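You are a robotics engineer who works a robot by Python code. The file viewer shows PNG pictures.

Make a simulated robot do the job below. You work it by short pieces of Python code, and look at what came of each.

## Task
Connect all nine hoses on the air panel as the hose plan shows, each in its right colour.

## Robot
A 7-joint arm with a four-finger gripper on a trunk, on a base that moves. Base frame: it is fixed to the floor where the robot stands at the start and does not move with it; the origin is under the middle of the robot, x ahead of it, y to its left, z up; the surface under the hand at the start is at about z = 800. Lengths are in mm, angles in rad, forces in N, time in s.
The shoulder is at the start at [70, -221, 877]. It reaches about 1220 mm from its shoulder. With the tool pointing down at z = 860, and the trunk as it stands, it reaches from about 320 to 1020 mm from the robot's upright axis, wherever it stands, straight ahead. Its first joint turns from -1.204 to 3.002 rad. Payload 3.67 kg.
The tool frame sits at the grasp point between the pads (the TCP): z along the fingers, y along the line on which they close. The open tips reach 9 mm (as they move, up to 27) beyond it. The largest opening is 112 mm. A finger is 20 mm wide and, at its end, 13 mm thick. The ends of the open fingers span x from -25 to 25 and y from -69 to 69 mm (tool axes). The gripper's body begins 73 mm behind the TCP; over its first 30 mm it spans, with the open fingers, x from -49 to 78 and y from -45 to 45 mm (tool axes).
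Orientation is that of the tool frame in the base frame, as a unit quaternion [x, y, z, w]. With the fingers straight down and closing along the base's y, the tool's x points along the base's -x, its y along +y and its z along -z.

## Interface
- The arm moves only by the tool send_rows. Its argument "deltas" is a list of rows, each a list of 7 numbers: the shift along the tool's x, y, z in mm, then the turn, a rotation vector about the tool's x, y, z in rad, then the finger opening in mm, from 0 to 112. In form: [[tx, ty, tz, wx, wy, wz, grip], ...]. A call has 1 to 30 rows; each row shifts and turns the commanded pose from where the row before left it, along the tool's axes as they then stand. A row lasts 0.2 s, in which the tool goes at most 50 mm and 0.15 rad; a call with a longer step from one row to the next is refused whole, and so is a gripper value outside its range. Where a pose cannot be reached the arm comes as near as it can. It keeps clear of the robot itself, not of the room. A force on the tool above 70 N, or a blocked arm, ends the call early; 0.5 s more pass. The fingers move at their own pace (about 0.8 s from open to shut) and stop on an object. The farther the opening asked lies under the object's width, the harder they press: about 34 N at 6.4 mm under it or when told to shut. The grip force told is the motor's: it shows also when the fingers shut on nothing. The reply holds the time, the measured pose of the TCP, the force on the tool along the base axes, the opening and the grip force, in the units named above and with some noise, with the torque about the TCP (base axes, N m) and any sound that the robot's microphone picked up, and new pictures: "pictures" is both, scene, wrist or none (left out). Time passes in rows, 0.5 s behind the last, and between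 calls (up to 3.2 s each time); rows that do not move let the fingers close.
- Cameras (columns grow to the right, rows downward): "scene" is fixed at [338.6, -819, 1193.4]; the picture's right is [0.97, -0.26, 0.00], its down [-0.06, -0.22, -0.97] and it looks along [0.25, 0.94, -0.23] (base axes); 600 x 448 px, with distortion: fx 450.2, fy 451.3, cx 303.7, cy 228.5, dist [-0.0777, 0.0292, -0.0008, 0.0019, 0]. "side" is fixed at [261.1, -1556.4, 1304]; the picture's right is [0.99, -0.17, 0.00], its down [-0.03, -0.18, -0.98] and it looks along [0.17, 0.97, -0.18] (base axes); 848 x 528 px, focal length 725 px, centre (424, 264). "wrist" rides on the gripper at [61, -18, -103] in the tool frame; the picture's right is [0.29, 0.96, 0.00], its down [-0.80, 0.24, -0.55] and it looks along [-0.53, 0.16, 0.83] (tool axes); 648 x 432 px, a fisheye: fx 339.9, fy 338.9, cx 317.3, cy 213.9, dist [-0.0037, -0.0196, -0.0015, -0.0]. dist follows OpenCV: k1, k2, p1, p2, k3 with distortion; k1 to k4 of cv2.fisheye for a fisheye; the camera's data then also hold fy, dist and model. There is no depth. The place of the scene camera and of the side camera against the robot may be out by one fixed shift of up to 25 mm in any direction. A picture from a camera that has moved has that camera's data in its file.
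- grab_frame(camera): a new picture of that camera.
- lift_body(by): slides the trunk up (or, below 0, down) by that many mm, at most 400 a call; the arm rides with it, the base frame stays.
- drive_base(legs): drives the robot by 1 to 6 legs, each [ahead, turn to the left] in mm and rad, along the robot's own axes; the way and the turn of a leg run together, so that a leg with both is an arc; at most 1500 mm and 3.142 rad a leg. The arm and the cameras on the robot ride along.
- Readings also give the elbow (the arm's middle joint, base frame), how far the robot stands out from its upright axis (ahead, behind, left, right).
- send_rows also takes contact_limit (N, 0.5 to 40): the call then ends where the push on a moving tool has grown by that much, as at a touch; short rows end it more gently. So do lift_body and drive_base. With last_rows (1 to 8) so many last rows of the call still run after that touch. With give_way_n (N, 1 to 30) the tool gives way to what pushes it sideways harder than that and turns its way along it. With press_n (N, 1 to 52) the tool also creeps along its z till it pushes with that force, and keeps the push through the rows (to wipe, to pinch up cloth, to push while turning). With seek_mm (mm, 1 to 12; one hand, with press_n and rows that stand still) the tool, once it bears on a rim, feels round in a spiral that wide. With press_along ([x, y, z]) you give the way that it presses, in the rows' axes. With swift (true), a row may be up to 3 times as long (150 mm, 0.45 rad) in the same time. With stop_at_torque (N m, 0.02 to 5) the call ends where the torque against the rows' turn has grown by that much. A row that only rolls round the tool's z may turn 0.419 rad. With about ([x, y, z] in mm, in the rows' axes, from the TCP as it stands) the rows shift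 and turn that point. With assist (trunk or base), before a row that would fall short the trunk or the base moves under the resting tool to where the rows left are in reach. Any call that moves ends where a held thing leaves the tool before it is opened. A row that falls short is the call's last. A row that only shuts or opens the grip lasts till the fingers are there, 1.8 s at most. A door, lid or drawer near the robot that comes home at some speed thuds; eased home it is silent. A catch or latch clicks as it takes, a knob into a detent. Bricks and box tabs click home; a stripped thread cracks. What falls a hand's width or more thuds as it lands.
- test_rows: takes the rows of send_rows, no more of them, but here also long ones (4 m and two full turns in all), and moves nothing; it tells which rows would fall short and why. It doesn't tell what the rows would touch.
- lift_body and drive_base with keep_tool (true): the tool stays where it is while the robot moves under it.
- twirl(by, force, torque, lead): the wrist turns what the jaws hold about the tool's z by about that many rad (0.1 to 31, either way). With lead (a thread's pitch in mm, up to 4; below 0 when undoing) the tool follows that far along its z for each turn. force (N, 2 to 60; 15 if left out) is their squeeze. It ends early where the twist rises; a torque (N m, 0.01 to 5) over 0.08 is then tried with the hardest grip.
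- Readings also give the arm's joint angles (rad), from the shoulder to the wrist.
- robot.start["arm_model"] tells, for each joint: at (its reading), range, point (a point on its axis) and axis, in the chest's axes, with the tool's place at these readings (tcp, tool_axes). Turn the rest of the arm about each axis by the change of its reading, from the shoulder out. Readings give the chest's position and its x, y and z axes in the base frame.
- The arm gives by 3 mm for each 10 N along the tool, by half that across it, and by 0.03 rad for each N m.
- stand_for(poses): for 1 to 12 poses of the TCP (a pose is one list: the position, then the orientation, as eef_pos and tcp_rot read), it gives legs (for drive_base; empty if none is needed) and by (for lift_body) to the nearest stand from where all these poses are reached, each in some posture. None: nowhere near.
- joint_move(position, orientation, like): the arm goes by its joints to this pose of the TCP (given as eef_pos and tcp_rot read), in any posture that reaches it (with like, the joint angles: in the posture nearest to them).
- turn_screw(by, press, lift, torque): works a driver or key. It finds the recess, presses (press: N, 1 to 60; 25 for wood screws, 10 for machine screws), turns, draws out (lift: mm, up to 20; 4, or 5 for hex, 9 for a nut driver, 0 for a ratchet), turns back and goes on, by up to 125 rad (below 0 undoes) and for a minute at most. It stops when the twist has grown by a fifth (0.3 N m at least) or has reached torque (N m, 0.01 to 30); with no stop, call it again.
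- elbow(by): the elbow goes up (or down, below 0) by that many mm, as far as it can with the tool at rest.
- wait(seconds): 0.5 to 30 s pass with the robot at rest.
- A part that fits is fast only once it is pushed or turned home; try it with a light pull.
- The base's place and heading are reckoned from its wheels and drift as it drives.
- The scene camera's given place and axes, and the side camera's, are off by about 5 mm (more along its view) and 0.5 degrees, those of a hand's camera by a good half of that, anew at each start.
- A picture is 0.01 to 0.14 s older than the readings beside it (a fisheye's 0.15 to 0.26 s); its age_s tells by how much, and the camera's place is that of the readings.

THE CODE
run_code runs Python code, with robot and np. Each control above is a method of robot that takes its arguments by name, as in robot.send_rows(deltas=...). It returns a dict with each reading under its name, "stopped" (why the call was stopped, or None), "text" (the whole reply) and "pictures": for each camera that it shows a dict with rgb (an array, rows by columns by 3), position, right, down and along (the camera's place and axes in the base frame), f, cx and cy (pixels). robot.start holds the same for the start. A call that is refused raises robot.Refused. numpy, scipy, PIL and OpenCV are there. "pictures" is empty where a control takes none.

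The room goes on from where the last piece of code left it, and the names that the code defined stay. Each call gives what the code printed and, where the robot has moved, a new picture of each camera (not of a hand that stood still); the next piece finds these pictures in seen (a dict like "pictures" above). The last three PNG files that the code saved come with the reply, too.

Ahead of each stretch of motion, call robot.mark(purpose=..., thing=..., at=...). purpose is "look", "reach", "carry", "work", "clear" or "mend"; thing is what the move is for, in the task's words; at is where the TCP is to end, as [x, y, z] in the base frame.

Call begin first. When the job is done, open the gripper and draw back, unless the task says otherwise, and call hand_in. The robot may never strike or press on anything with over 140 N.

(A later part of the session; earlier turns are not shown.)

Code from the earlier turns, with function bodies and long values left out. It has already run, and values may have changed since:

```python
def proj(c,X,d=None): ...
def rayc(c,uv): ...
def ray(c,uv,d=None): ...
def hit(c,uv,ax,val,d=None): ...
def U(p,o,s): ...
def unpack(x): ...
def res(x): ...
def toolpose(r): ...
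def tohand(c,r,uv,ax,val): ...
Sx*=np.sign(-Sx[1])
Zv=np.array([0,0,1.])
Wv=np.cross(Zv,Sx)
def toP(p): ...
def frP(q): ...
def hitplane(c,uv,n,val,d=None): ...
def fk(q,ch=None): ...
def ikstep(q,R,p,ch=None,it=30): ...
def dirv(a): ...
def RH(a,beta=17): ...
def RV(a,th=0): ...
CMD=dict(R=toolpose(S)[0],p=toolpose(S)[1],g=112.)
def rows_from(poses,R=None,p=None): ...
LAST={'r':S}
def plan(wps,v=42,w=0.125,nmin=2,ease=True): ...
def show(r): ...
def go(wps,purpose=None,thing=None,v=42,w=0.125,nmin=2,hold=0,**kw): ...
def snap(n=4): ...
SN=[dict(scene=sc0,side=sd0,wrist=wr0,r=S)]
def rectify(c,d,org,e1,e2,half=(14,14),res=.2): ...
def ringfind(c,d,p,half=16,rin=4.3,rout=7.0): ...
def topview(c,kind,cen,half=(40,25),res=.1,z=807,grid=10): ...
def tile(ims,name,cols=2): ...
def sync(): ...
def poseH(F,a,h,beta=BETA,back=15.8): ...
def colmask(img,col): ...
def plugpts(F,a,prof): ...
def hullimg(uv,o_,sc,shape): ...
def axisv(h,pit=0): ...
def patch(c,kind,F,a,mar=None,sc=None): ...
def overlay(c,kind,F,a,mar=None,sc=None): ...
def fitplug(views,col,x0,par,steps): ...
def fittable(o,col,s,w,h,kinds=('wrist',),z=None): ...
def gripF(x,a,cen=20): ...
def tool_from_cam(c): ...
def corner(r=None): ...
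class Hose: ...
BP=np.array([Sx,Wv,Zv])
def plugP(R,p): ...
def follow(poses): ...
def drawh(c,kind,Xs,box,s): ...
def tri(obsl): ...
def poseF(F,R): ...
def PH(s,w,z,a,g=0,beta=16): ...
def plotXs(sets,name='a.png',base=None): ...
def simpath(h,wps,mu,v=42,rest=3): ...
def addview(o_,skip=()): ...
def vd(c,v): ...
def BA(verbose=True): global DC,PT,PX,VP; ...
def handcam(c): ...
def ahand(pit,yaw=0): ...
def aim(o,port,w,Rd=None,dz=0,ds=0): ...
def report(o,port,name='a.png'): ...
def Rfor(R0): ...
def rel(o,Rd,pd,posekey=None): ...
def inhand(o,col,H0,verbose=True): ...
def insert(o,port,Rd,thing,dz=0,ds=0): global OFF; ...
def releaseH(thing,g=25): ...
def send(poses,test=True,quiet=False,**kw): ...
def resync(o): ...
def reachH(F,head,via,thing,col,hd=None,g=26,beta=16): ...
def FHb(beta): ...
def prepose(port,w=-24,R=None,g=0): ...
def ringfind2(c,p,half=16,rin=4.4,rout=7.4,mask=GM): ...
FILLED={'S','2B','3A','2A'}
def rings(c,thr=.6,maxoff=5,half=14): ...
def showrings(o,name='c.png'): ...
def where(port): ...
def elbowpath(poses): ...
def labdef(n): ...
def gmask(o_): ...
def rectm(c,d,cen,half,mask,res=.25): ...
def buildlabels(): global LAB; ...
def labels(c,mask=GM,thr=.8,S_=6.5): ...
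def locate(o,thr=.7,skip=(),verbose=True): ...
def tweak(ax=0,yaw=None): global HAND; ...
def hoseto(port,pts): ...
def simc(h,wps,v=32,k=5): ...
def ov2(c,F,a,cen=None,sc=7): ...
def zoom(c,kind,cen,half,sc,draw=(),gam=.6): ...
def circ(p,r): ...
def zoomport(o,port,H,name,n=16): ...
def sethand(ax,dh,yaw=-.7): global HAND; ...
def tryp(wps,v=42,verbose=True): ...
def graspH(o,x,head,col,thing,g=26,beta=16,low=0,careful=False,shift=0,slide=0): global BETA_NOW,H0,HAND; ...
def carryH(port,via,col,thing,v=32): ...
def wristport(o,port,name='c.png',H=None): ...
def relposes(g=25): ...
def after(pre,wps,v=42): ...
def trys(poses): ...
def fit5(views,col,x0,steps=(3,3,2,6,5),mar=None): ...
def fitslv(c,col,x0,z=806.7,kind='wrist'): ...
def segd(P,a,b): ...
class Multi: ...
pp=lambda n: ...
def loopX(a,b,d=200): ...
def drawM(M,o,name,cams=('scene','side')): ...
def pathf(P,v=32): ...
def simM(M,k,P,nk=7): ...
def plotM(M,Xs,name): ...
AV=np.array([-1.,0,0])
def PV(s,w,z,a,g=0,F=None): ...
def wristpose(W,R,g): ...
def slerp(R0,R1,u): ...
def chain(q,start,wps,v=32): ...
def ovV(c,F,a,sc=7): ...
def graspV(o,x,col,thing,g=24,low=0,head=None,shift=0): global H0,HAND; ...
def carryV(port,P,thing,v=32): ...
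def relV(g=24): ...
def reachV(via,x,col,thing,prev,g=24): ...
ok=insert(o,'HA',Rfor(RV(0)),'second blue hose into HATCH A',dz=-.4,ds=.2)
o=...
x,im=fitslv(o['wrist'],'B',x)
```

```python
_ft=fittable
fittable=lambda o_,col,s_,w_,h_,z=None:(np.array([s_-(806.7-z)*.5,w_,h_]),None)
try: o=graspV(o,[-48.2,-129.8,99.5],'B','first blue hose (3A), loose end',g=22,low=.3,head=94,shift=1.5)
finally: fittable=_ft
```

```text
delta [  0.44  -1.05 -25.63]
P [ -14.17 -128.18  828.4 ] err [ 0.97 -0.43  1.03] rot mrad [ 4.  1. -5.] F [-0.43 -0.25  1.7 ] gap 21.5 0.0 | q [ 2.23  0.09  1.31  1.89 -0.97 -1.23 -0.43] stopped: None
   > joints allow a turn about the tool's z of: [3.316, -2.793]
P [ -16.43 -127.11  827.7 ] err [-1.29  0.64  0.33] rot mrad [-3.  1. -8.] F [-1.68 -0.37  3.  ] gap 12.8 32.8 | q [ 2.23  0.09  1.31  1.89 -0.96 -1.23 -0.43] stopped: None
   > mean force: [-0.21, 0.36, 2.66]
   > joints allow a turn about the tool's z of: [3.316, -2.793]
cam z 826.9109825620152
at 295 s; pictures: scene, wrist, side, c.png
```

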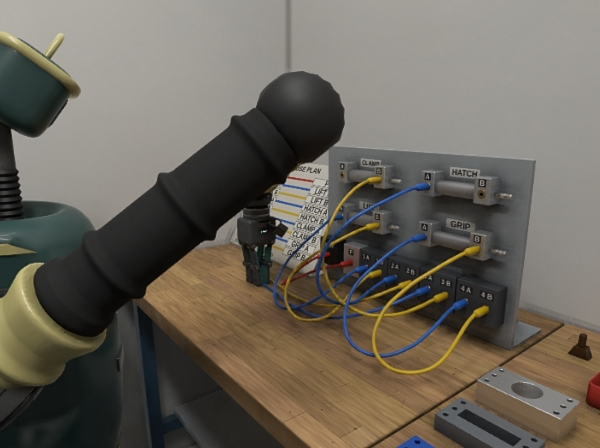

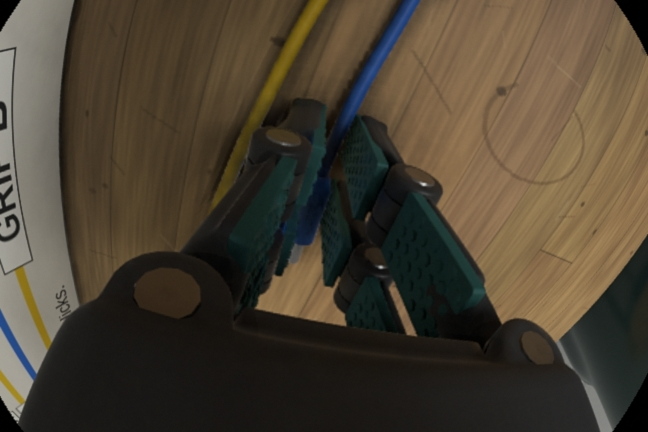

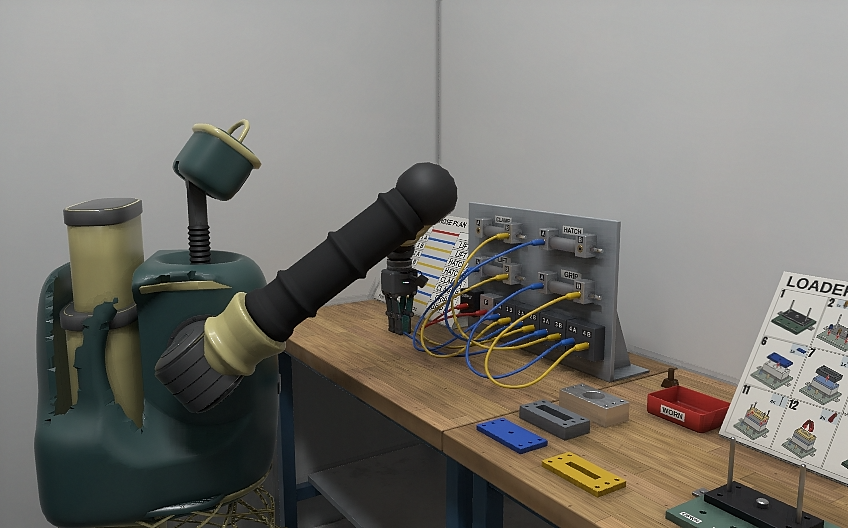

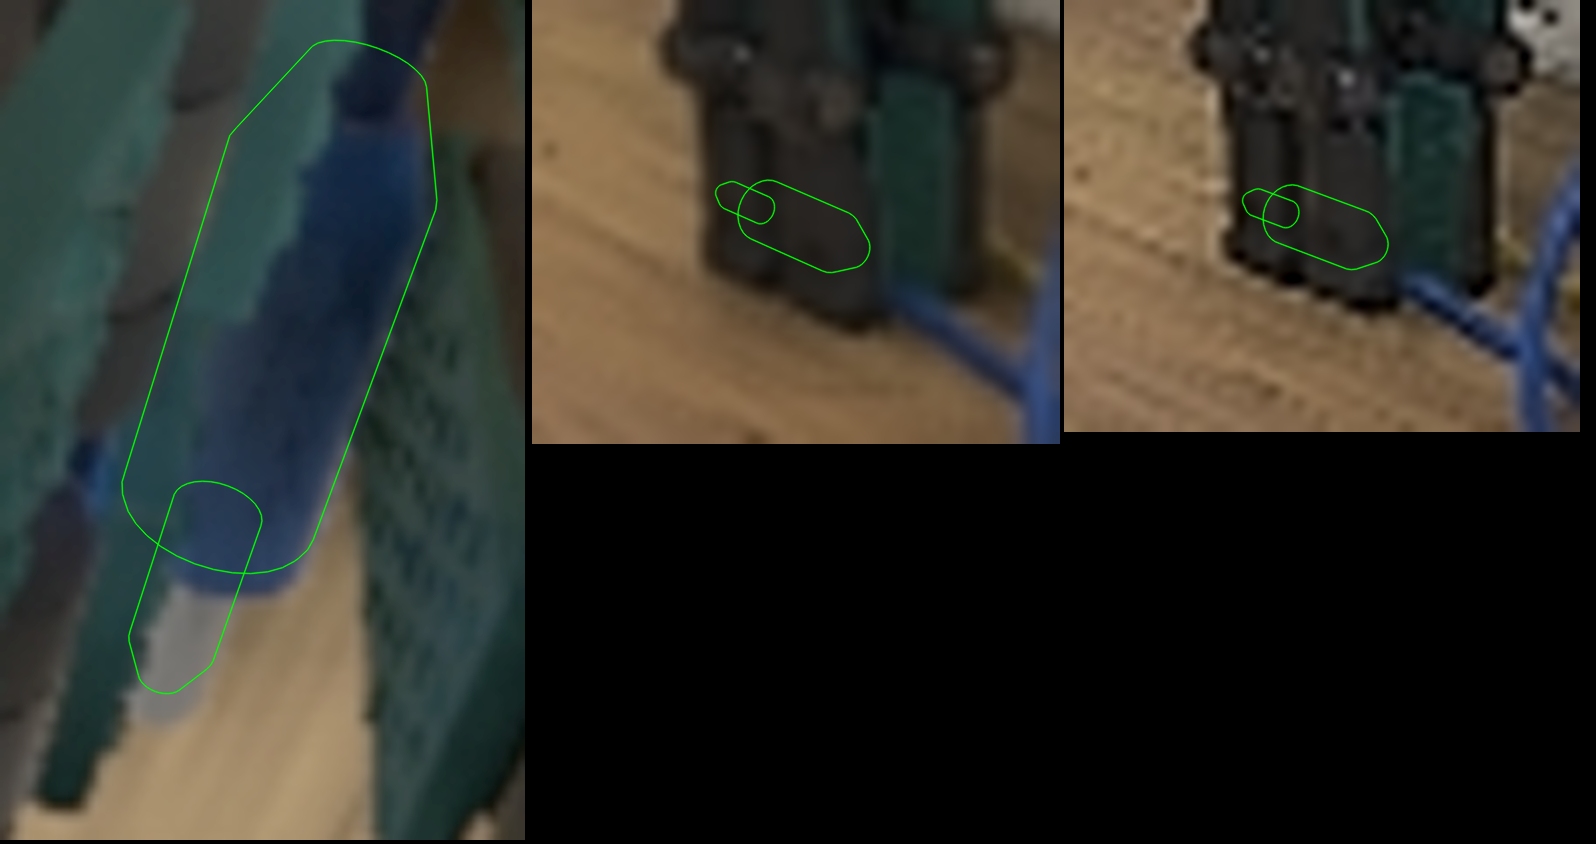

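```python
HAND=dict(F=np.array([-35.0,0,20.4]),a=AV.copy()); OFF=np.zeros(3)
o=carryV('CA',[[-47,-140,820,93],[-38,-202,824,93],[12,-287,830,96],[110,-338,880,85],[168,-290,990,45],[156,-130,1072,9]],'first blue hose (3A), loose end to CLAMP A')
```

```text
27 every row is in reach | maxstep 0.08 q [ 2.59  0.19  1.07  1.51 -0.57 -1.51  0.62] elbow [ 403. -458. 1309.] maxw -323.0 minz 1196.0
P [ 139.39  -55.63 1087.7 ] err [ 0.44  1.48 -2.06] rot mrad [-1. -6. 10.] F [ 0.02  0.32 -1.5 ] gap 12.8 32.4 | q [ 2.59  0.19  1.08  1.51 -0.57 -1.51  0.61] stopped: None
   > joints allow a turn about the tool's z of: [2.967, -4.014]
locate rings [] labels ['CB', 'LB', 'GA', '1A'] off [-1.04 -1.15 -0.06] [0.26 1.16 0.55] cost 1.5
plug-port [  0.2  -22.56  -2.83] axis deg [-0.46  0.34]
at 302 s; pictures: scene, wrist, side, a.png, d.png
```

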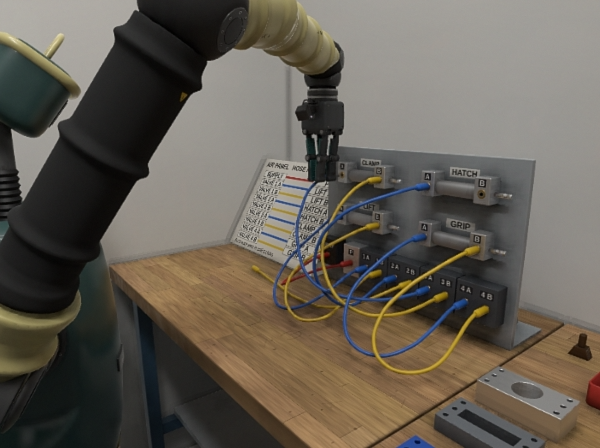

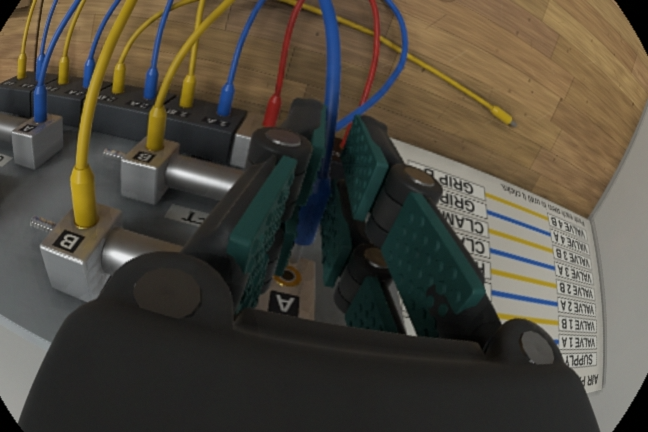

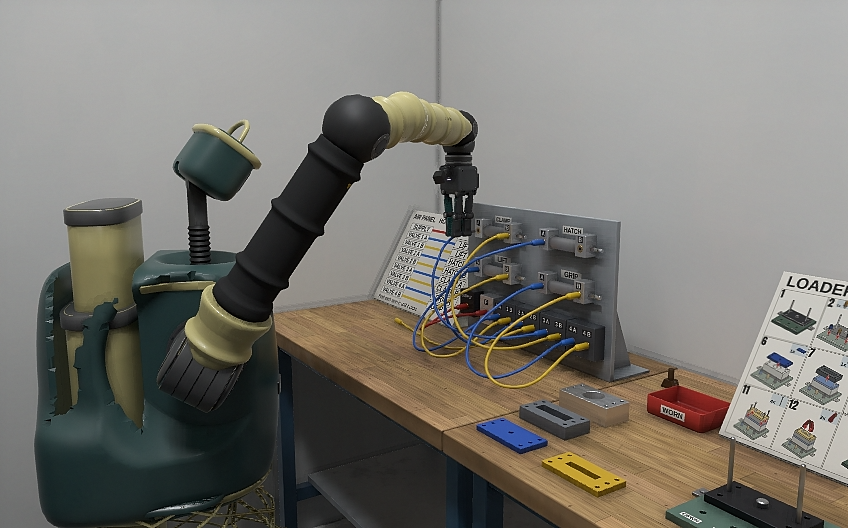

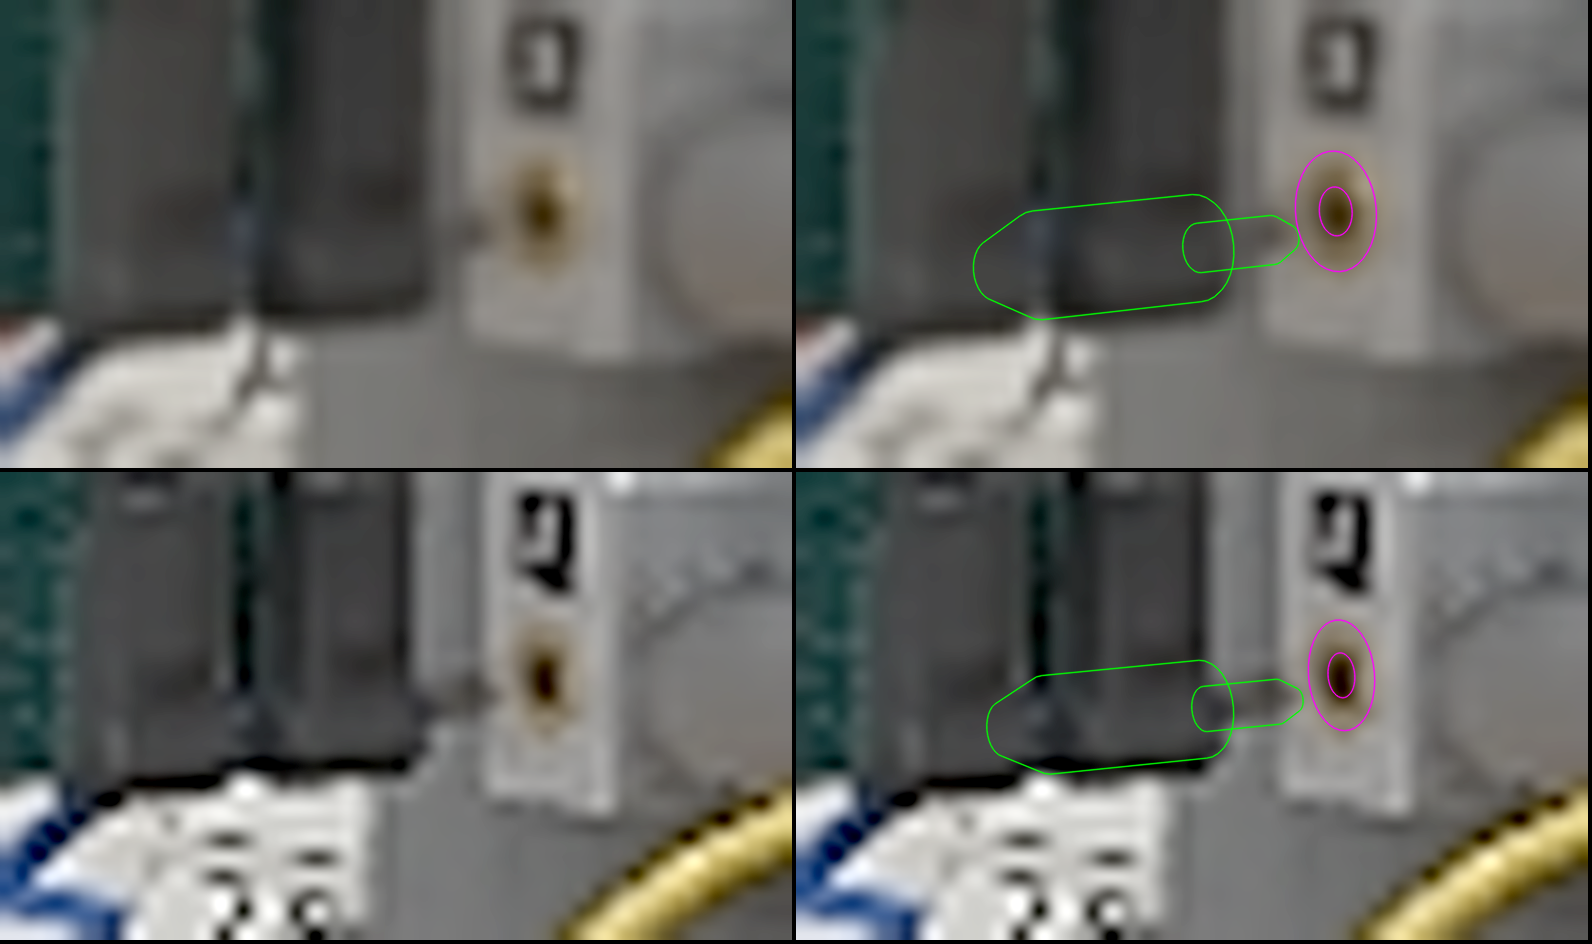

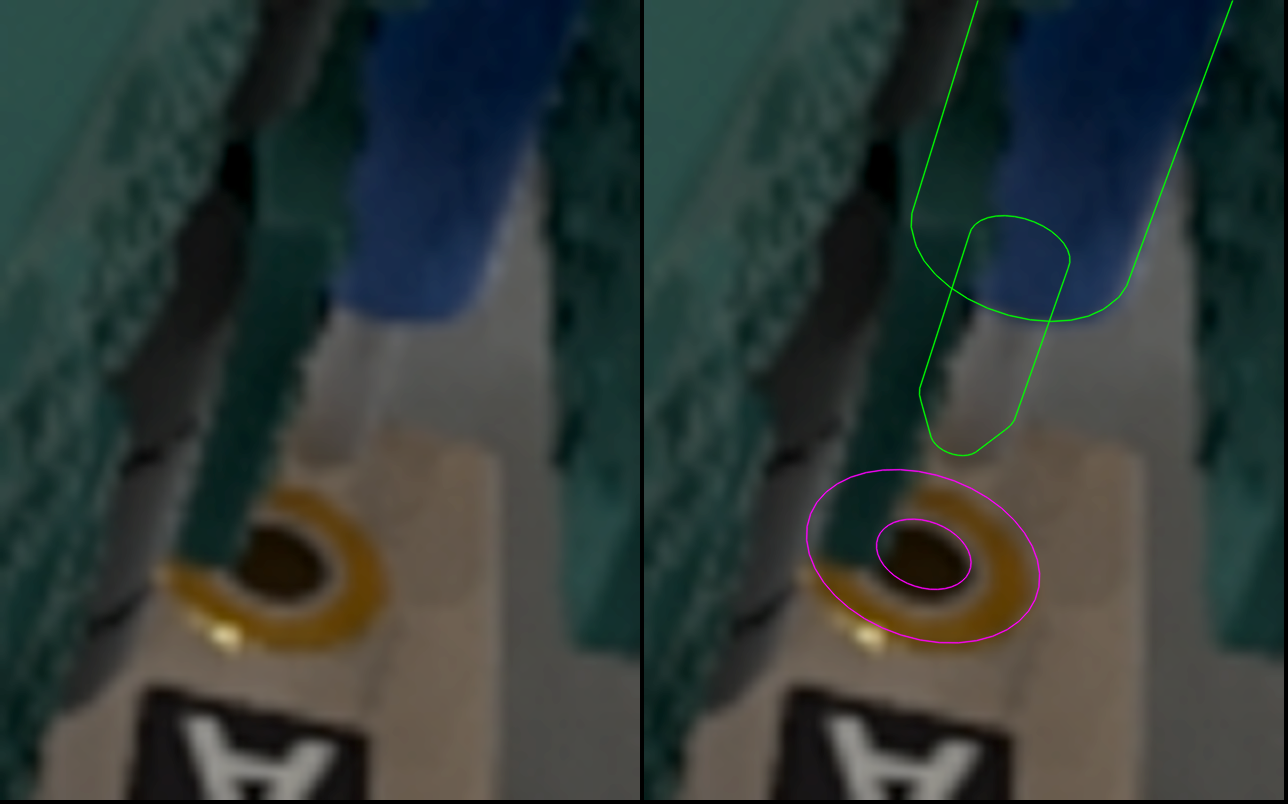

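```python
resync(o); ok=insert(o,'CA',Rfor(RV(0)),'first blue hose into CLAMP A',dz=-.5,ds=.3); print(ok)
o=snap(8)
topview(o['scene'],'scene',(0,-170),(330,170),.45,804,50).save('a.png')
xY1,ims=fittable(o,'Y',-109.5,-80.5,82,kinds=('wrist','scene','side')); tile(ims,'b.png',3)
```

```text
P [ 138.72  -44.16 1090.2 ] err [ 0.36 -0.45 -0.54] rot mrad [-17.  -3.  -0.] F [ 1.21 -1.49 -1.8 ] gap 12.8 32.7 | q [ 2.57  0.17  1.07  1.46 -0.56 -1.54  0.6 ] stopped: stopped in row 7: the force on the tool changed by as much as was asked; the commanded pose now lies on the row's line, as far along as the tool got
   > joints allow a turn about the tool's z of: [2.793, -4.014]
   > stopped in row 7: the force on the tool changed by as much as was asked; the commanded pose now lies on the row's line, as far along as the tool got
  at [  0.18 -11.53  -0.26]
NOT ENTERED
False
plug [-106.2   -84.39   82.41]
at 304 s; pictures: scene, wrist, side, a.png, b.png
```

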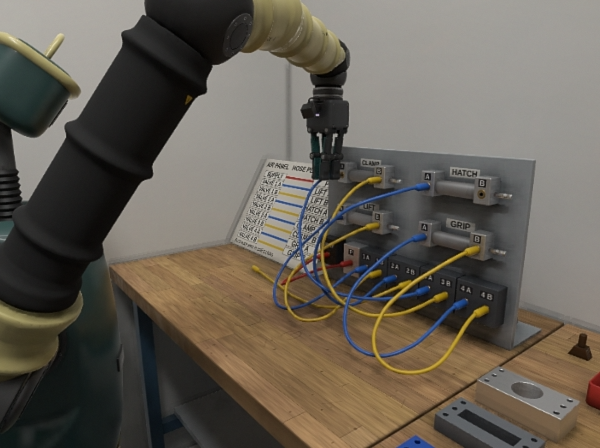

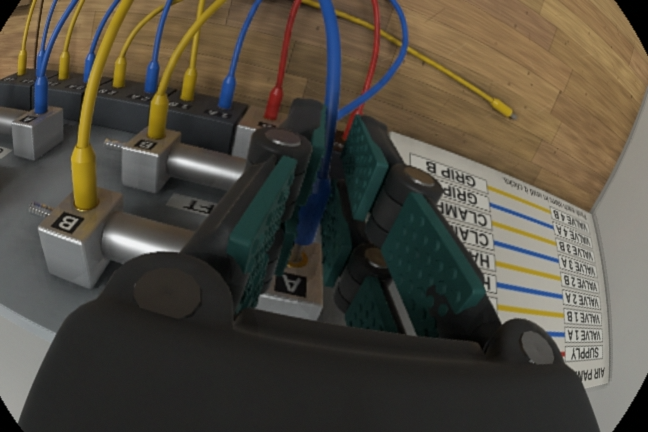

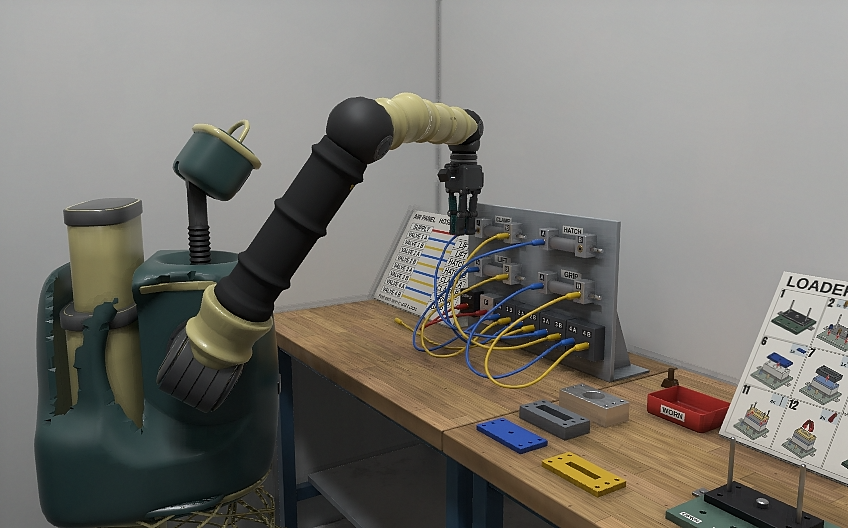

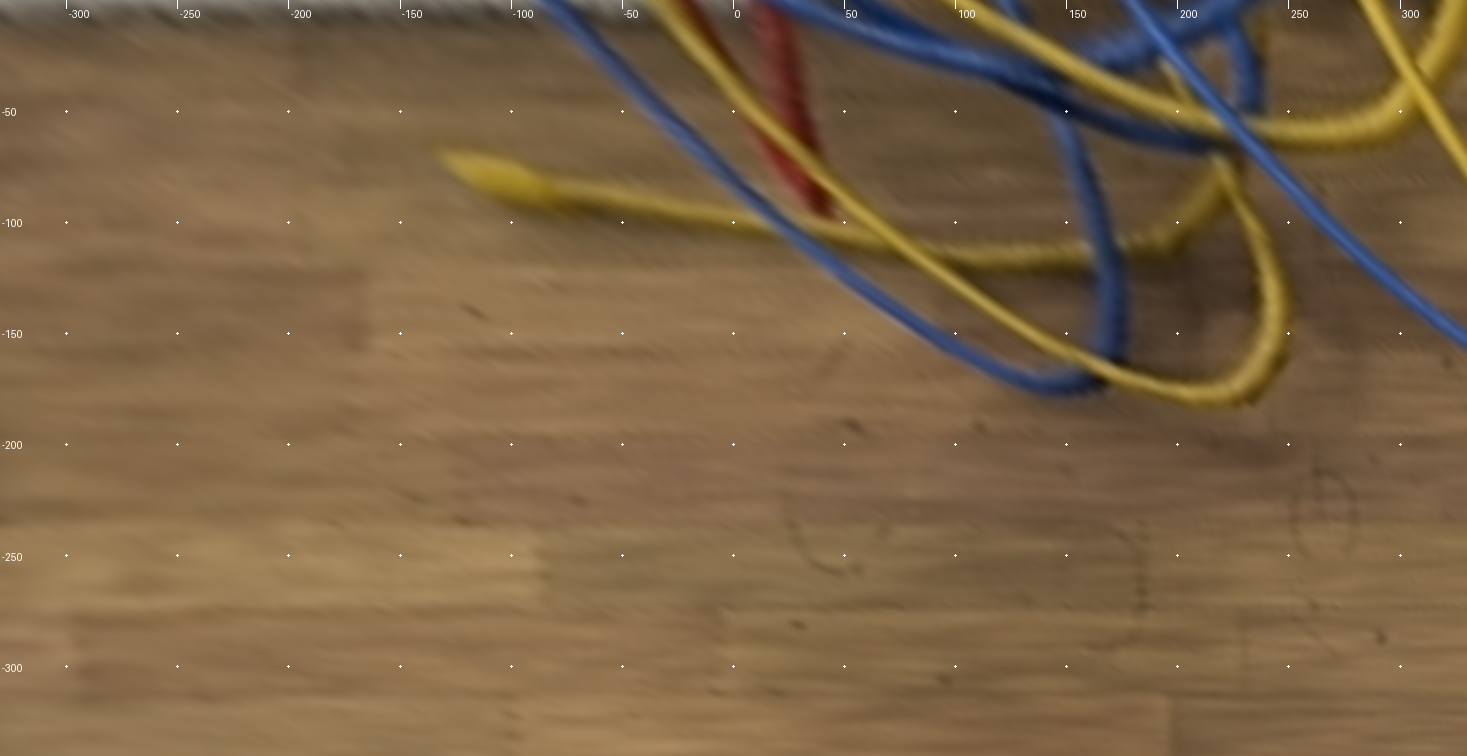

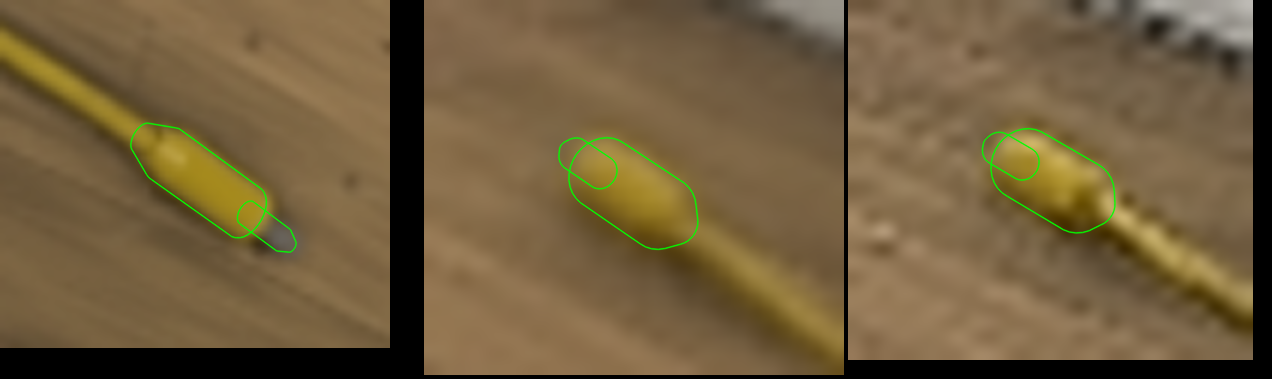

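```python
locate(o); R,p=o['pose']; print(toP(p+R@HAND['F'])-pp('CA'),np.degrees(BP@(R@HAND['a'])))
zoomport(o,'CA',HAND,'a.png'); wristport(o,'CA','d.png'); print(BP@np.array(LAST['r']['ft_torque']))
```

```text
locate rings [] labels ['CB', 'LB', 'P'] off [ 0.06 -0.7  -0.03] [ 1.61  1.66 -1.43] cost 3.3
[  0.18 -11.53  -0.26] [ 0.06 57.29 -0.82]
[-0.06 -0.01 -0.03]
at 304 s; pictures: a.png, d.png
```

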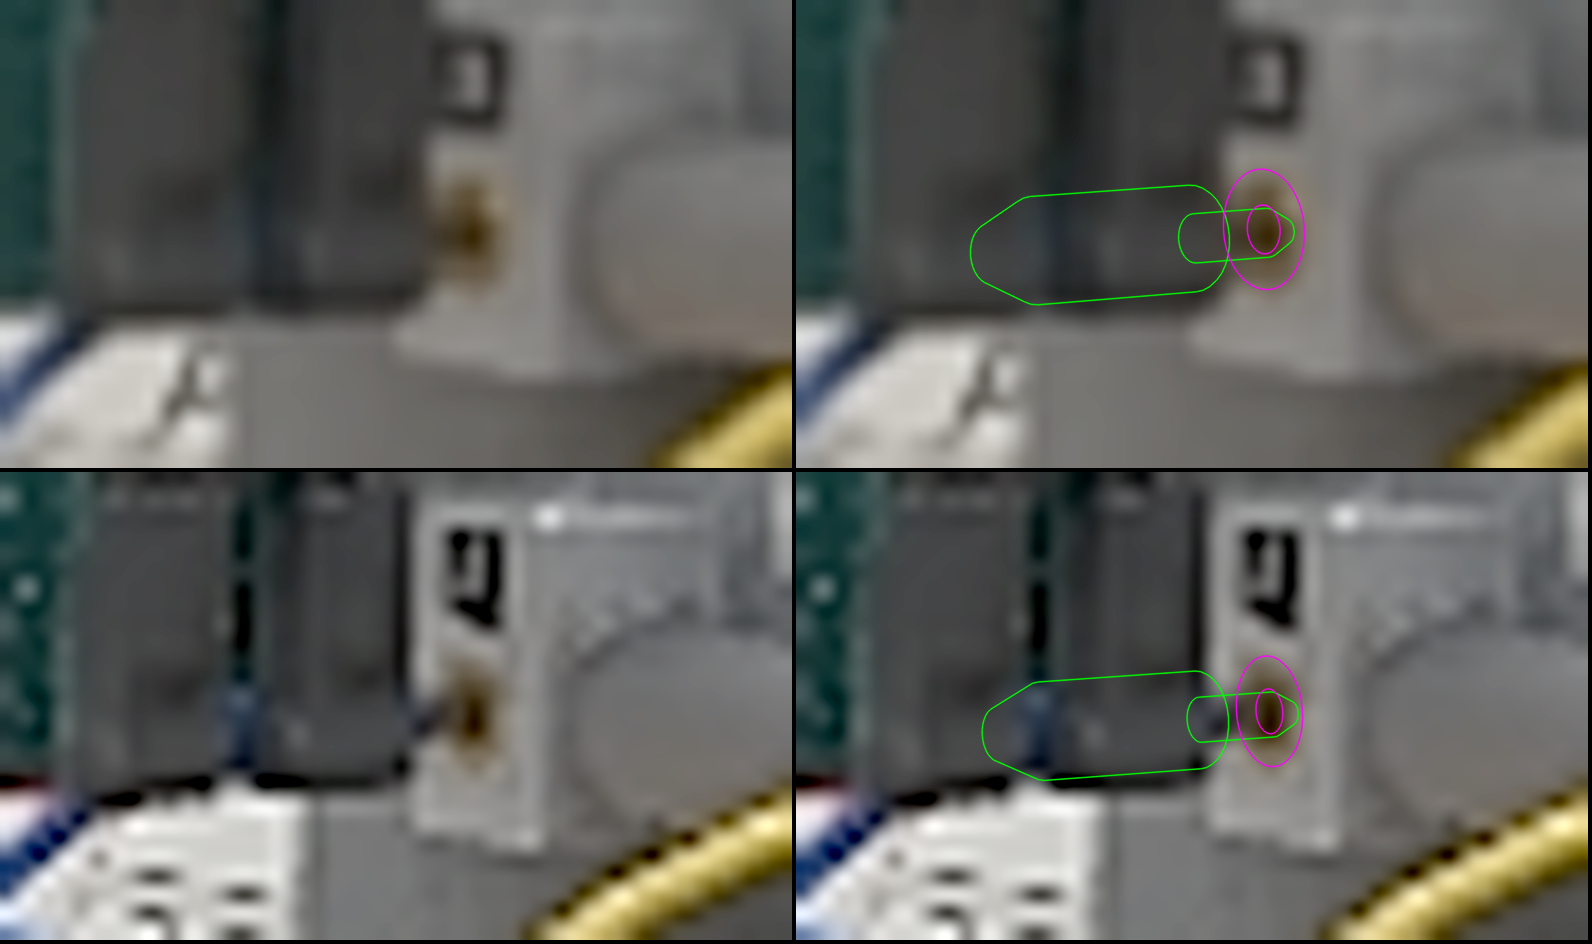

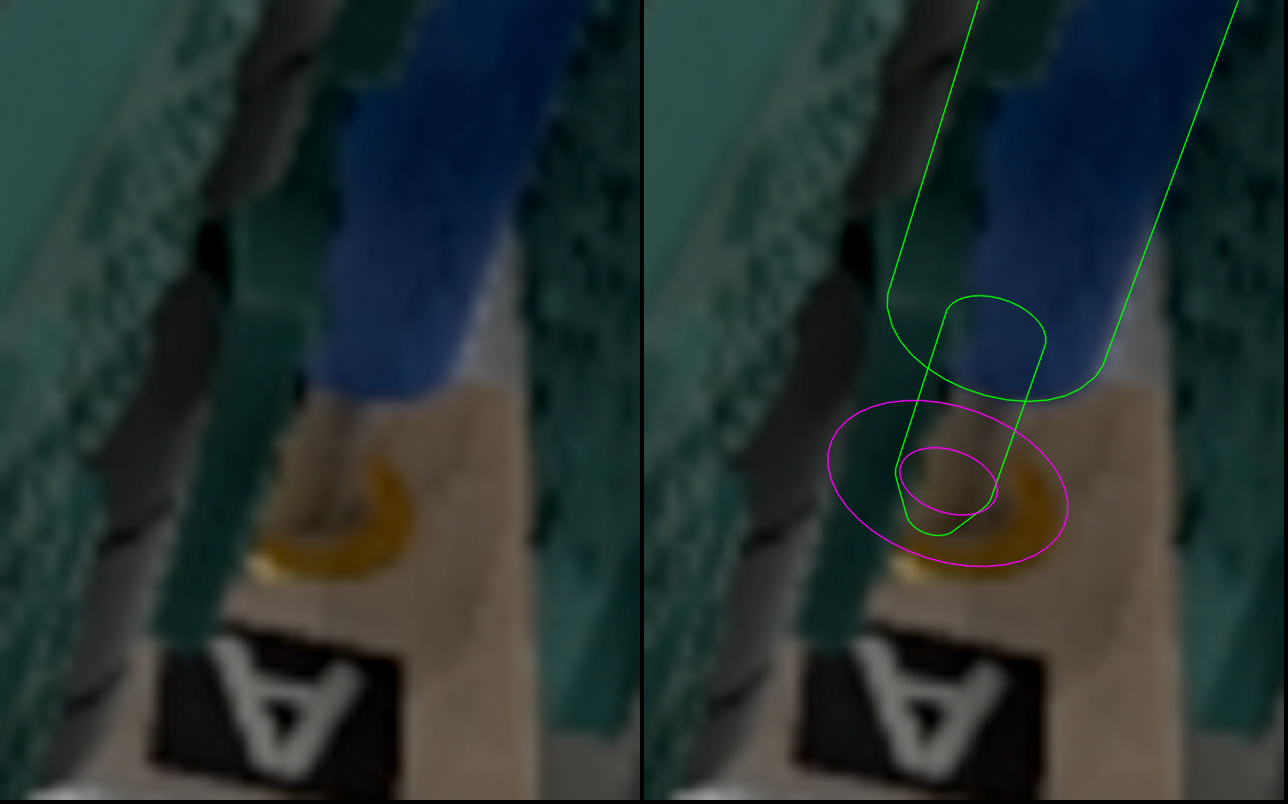

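```python
R=CMD['R']; p0=CMD['p']-Zv*.3+Sx*.1
robot.mark(purpose='work',thing='first blue hose into CLAMP A',at=list(p0+Wv*13))
r=send([(R,p0+Wv*d_,0) for d_ in (.5,2,4.5,7,9.5,12,14.5,17,19)],contact_limit=20); print(where('CA'),'snap' in r['text'])
```

```text
P [ 140.73  -30.68 1090.4 ] err [ 2.28 -5.97 -0.04] rot mrad [-25.  -1.  -0.] F [  2.48 -19.51  -5.  ] gap 12.8 32.6 | q [ 2.56  0.14  1.06  1.42 -0.56 -1.55  0.59] stopped: None
   > joints allow a turn about the tool's z of: [2.967, -3.84]
   > heard: snap
[ 0.6   1.56 -1.38] True
at 306 s; pictures: scene, wrist, side
```

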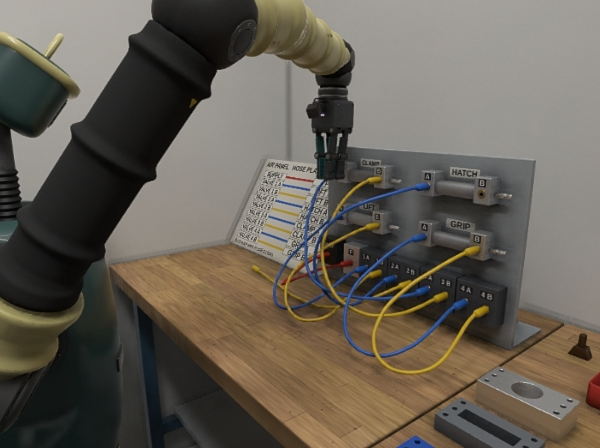

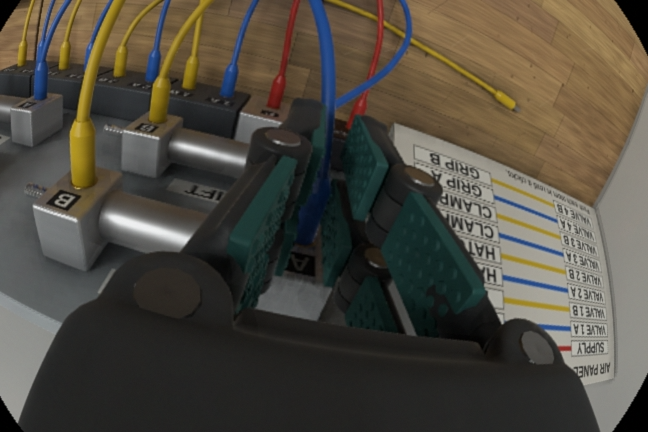

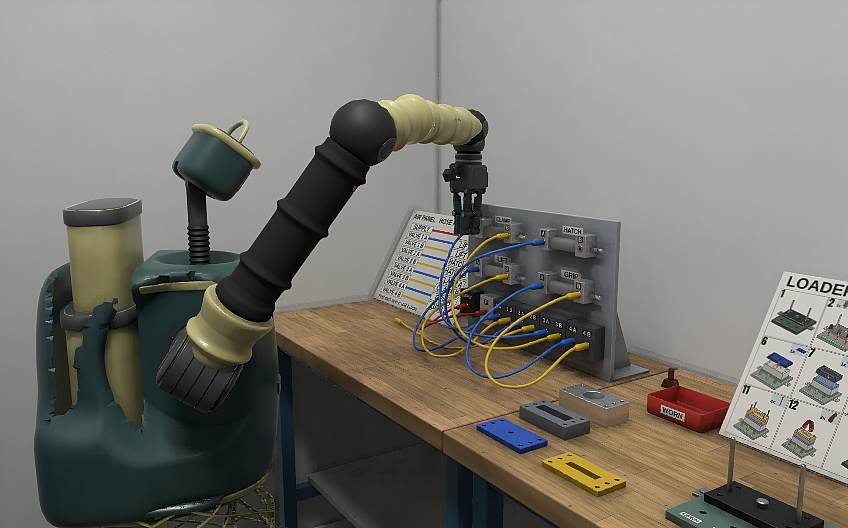

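```python
FILLED.add('CA')
o,x=reachV([PV(70,-72,1092,24,24),PV(-72,-98,985,68,24),PV(-106,-85,885,81,24)],[-108,-82.5,82],'Y','first yellow hose (2B), loose end','first blue hose',g=24)
```

```text
19 every row is in reach | maxstep 0.08 q [ 2.26 -0.04  1.32  1.73 -0.89 -1.26 -0.27] elbow [ 338. -302. 1202.] maxw -302.0 minz 1202.0
P [-74.05 -89.57 852.1 ] err [ 1.27 -2.47 -0.9 ] rot mrad [ -5.   2. -10.] F [ 0.35  0.07 -0.6 ] gap 23.7 0.1 | q [ 2.26 -0.04  1.32  1.72 -0.89 -1.26 -0.27] stopped: None
   > joints allow a turn about the tool's z of: [2.443, -2.967]
plug [-107.26  -80.15   80.61]
[ 338.43 -302.85 1198.1 ]
at 311 s; pictures: scene, wrist, side, d.png, e.png
```

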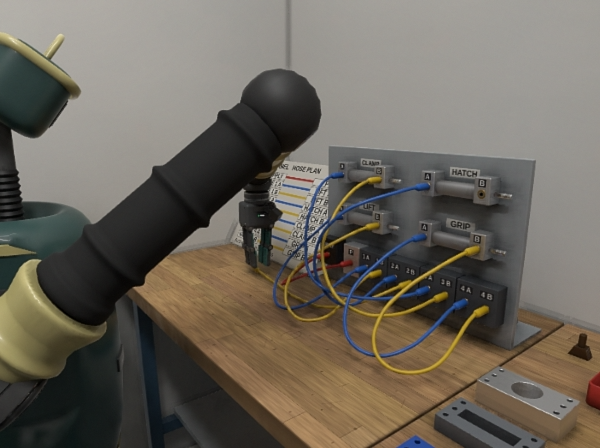

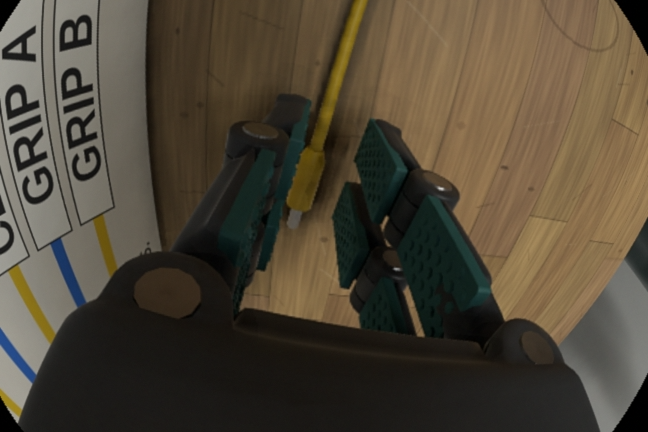

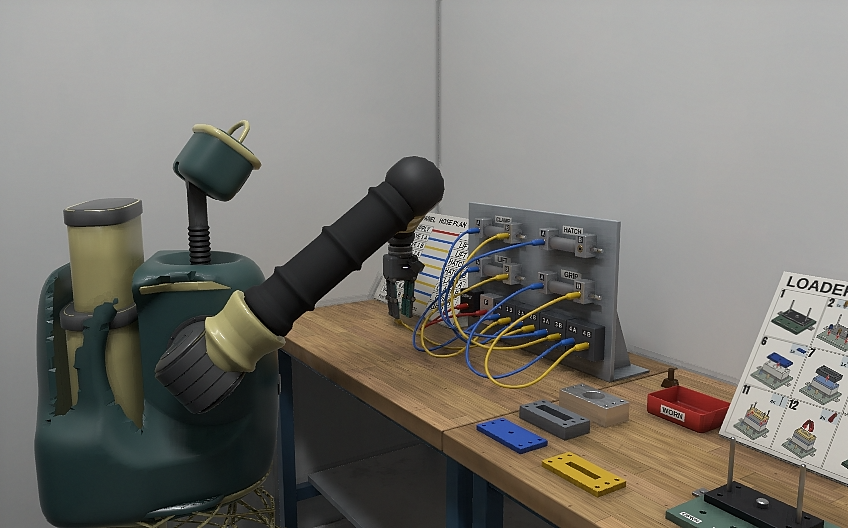

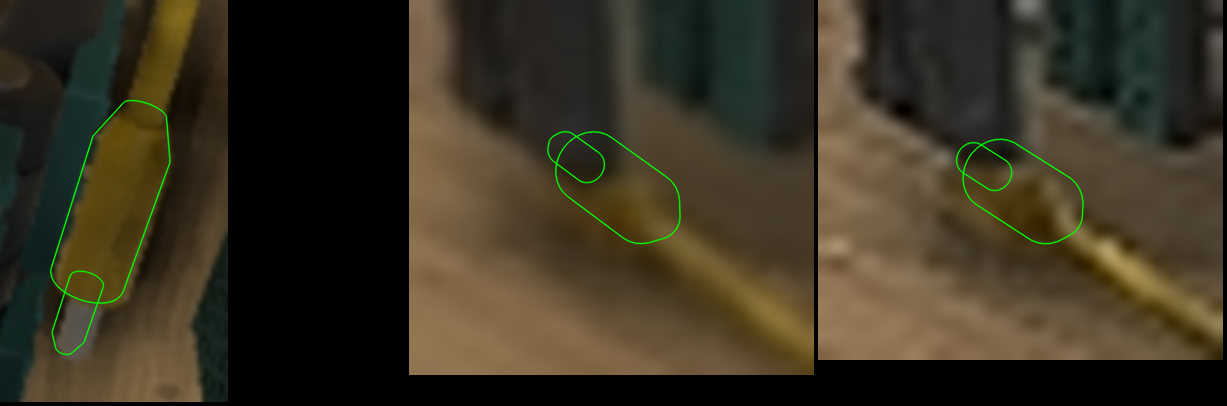

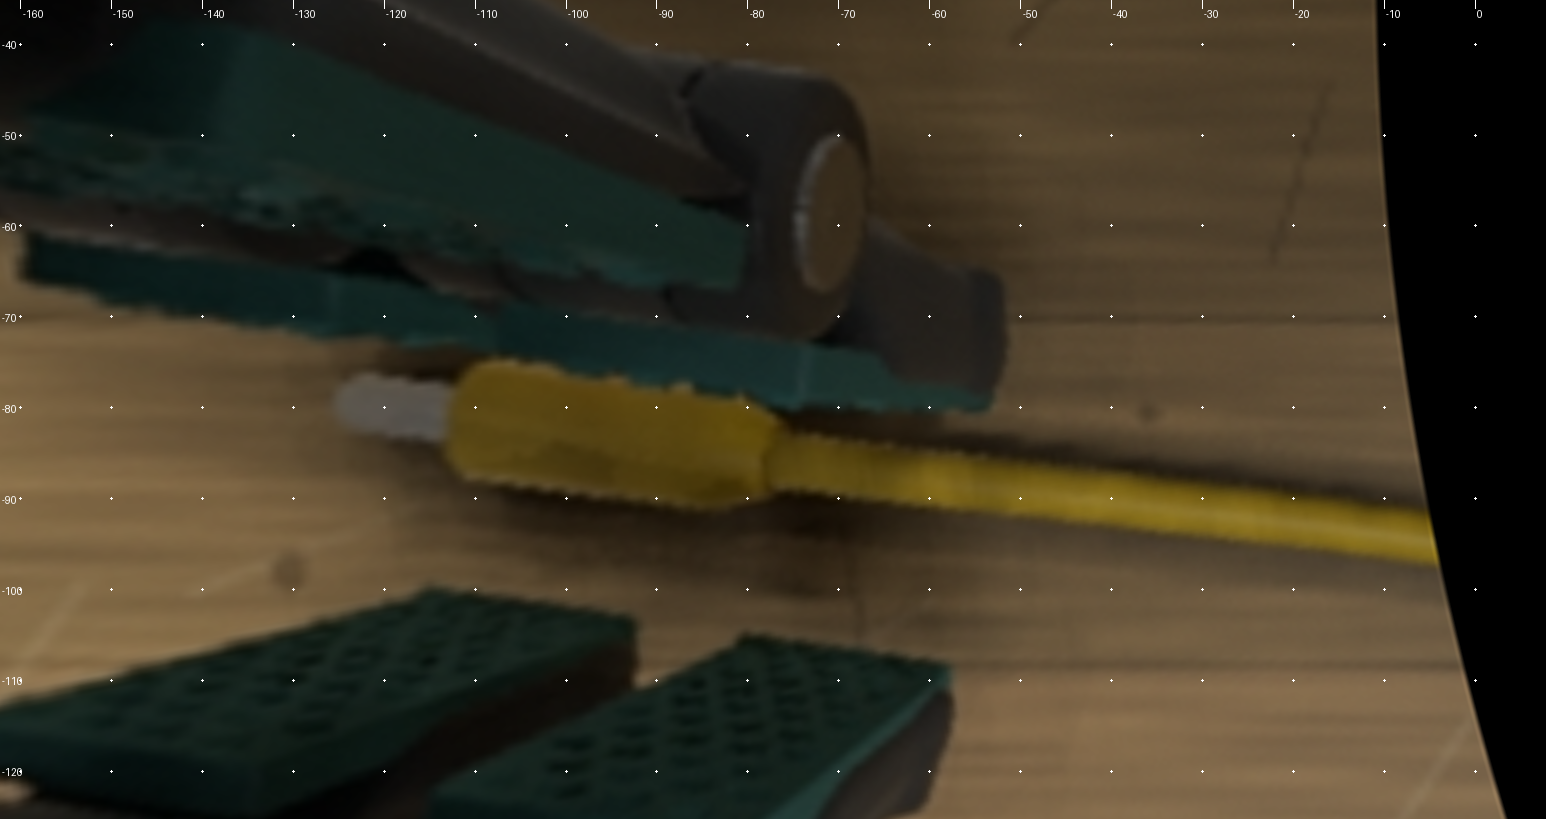

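```python
o=graspV(o,x,'Y','first yellow hose (2B), loose end',low=.4,head=82.5)
HAND=dict(F=np.array([-33.6,0,20.4]),a=AV.copy()); OFF=np.zeros(3)
PHB=[[-107,-93,820,83],[-93,-172,824,89],[-24,-280,830,94],[110,-343,868,83],[292,-322,970,48],[456,-140,1068,9]]
poses=plan([PV(*w,F=HAND['F']) for w in PHB]+[prepose('HB',R=Rfor(RV(0)))],v=36); Q=trys(poses)
```

```text
plug [-107.39  -80.27   80.81]
delta [  0.08   2.96 -25.66]
P [-75.12 -86.72 827.6 ] err [ 0.11 -2.59  0.26] rot mrad [-4.  3. -7.] F [-0.23  0.75 -0.4 ] gap 23.7 0.1 | q [ 2.24 -0.05  1.3   1.73 -0.92 -1.23 -0.28] stopped: None
   > joints allow a turn about the tool's z of: [2.094, -2.967]
P [-75.24 -87.   827.4 ] err [-0.   -2.86  0.06] rot mrad [-4.  3. -7.] F [-0.33  0.25  0.2 ] gap 12.8 34.1 | q [ 2.24 -0.05  1.3   1.73 -0.92 -1.23 -0.28] stopped: None
   > mean force: [0.09, 0.01, 0.09]
   > joints allow a turn about the tool's z of: [2.094, -2.967]
cam z 826.8052914342074
29 every row is in reach | maxstep 0.09 q [ 2.46  0.56  1.03  1.39 -0.87 -1.71  0.27] elbow [ 579. -515. 1220.] maxw -299.0 minz 1170.0
at 313 s; pictures: scene, wrist, side, c.png
```

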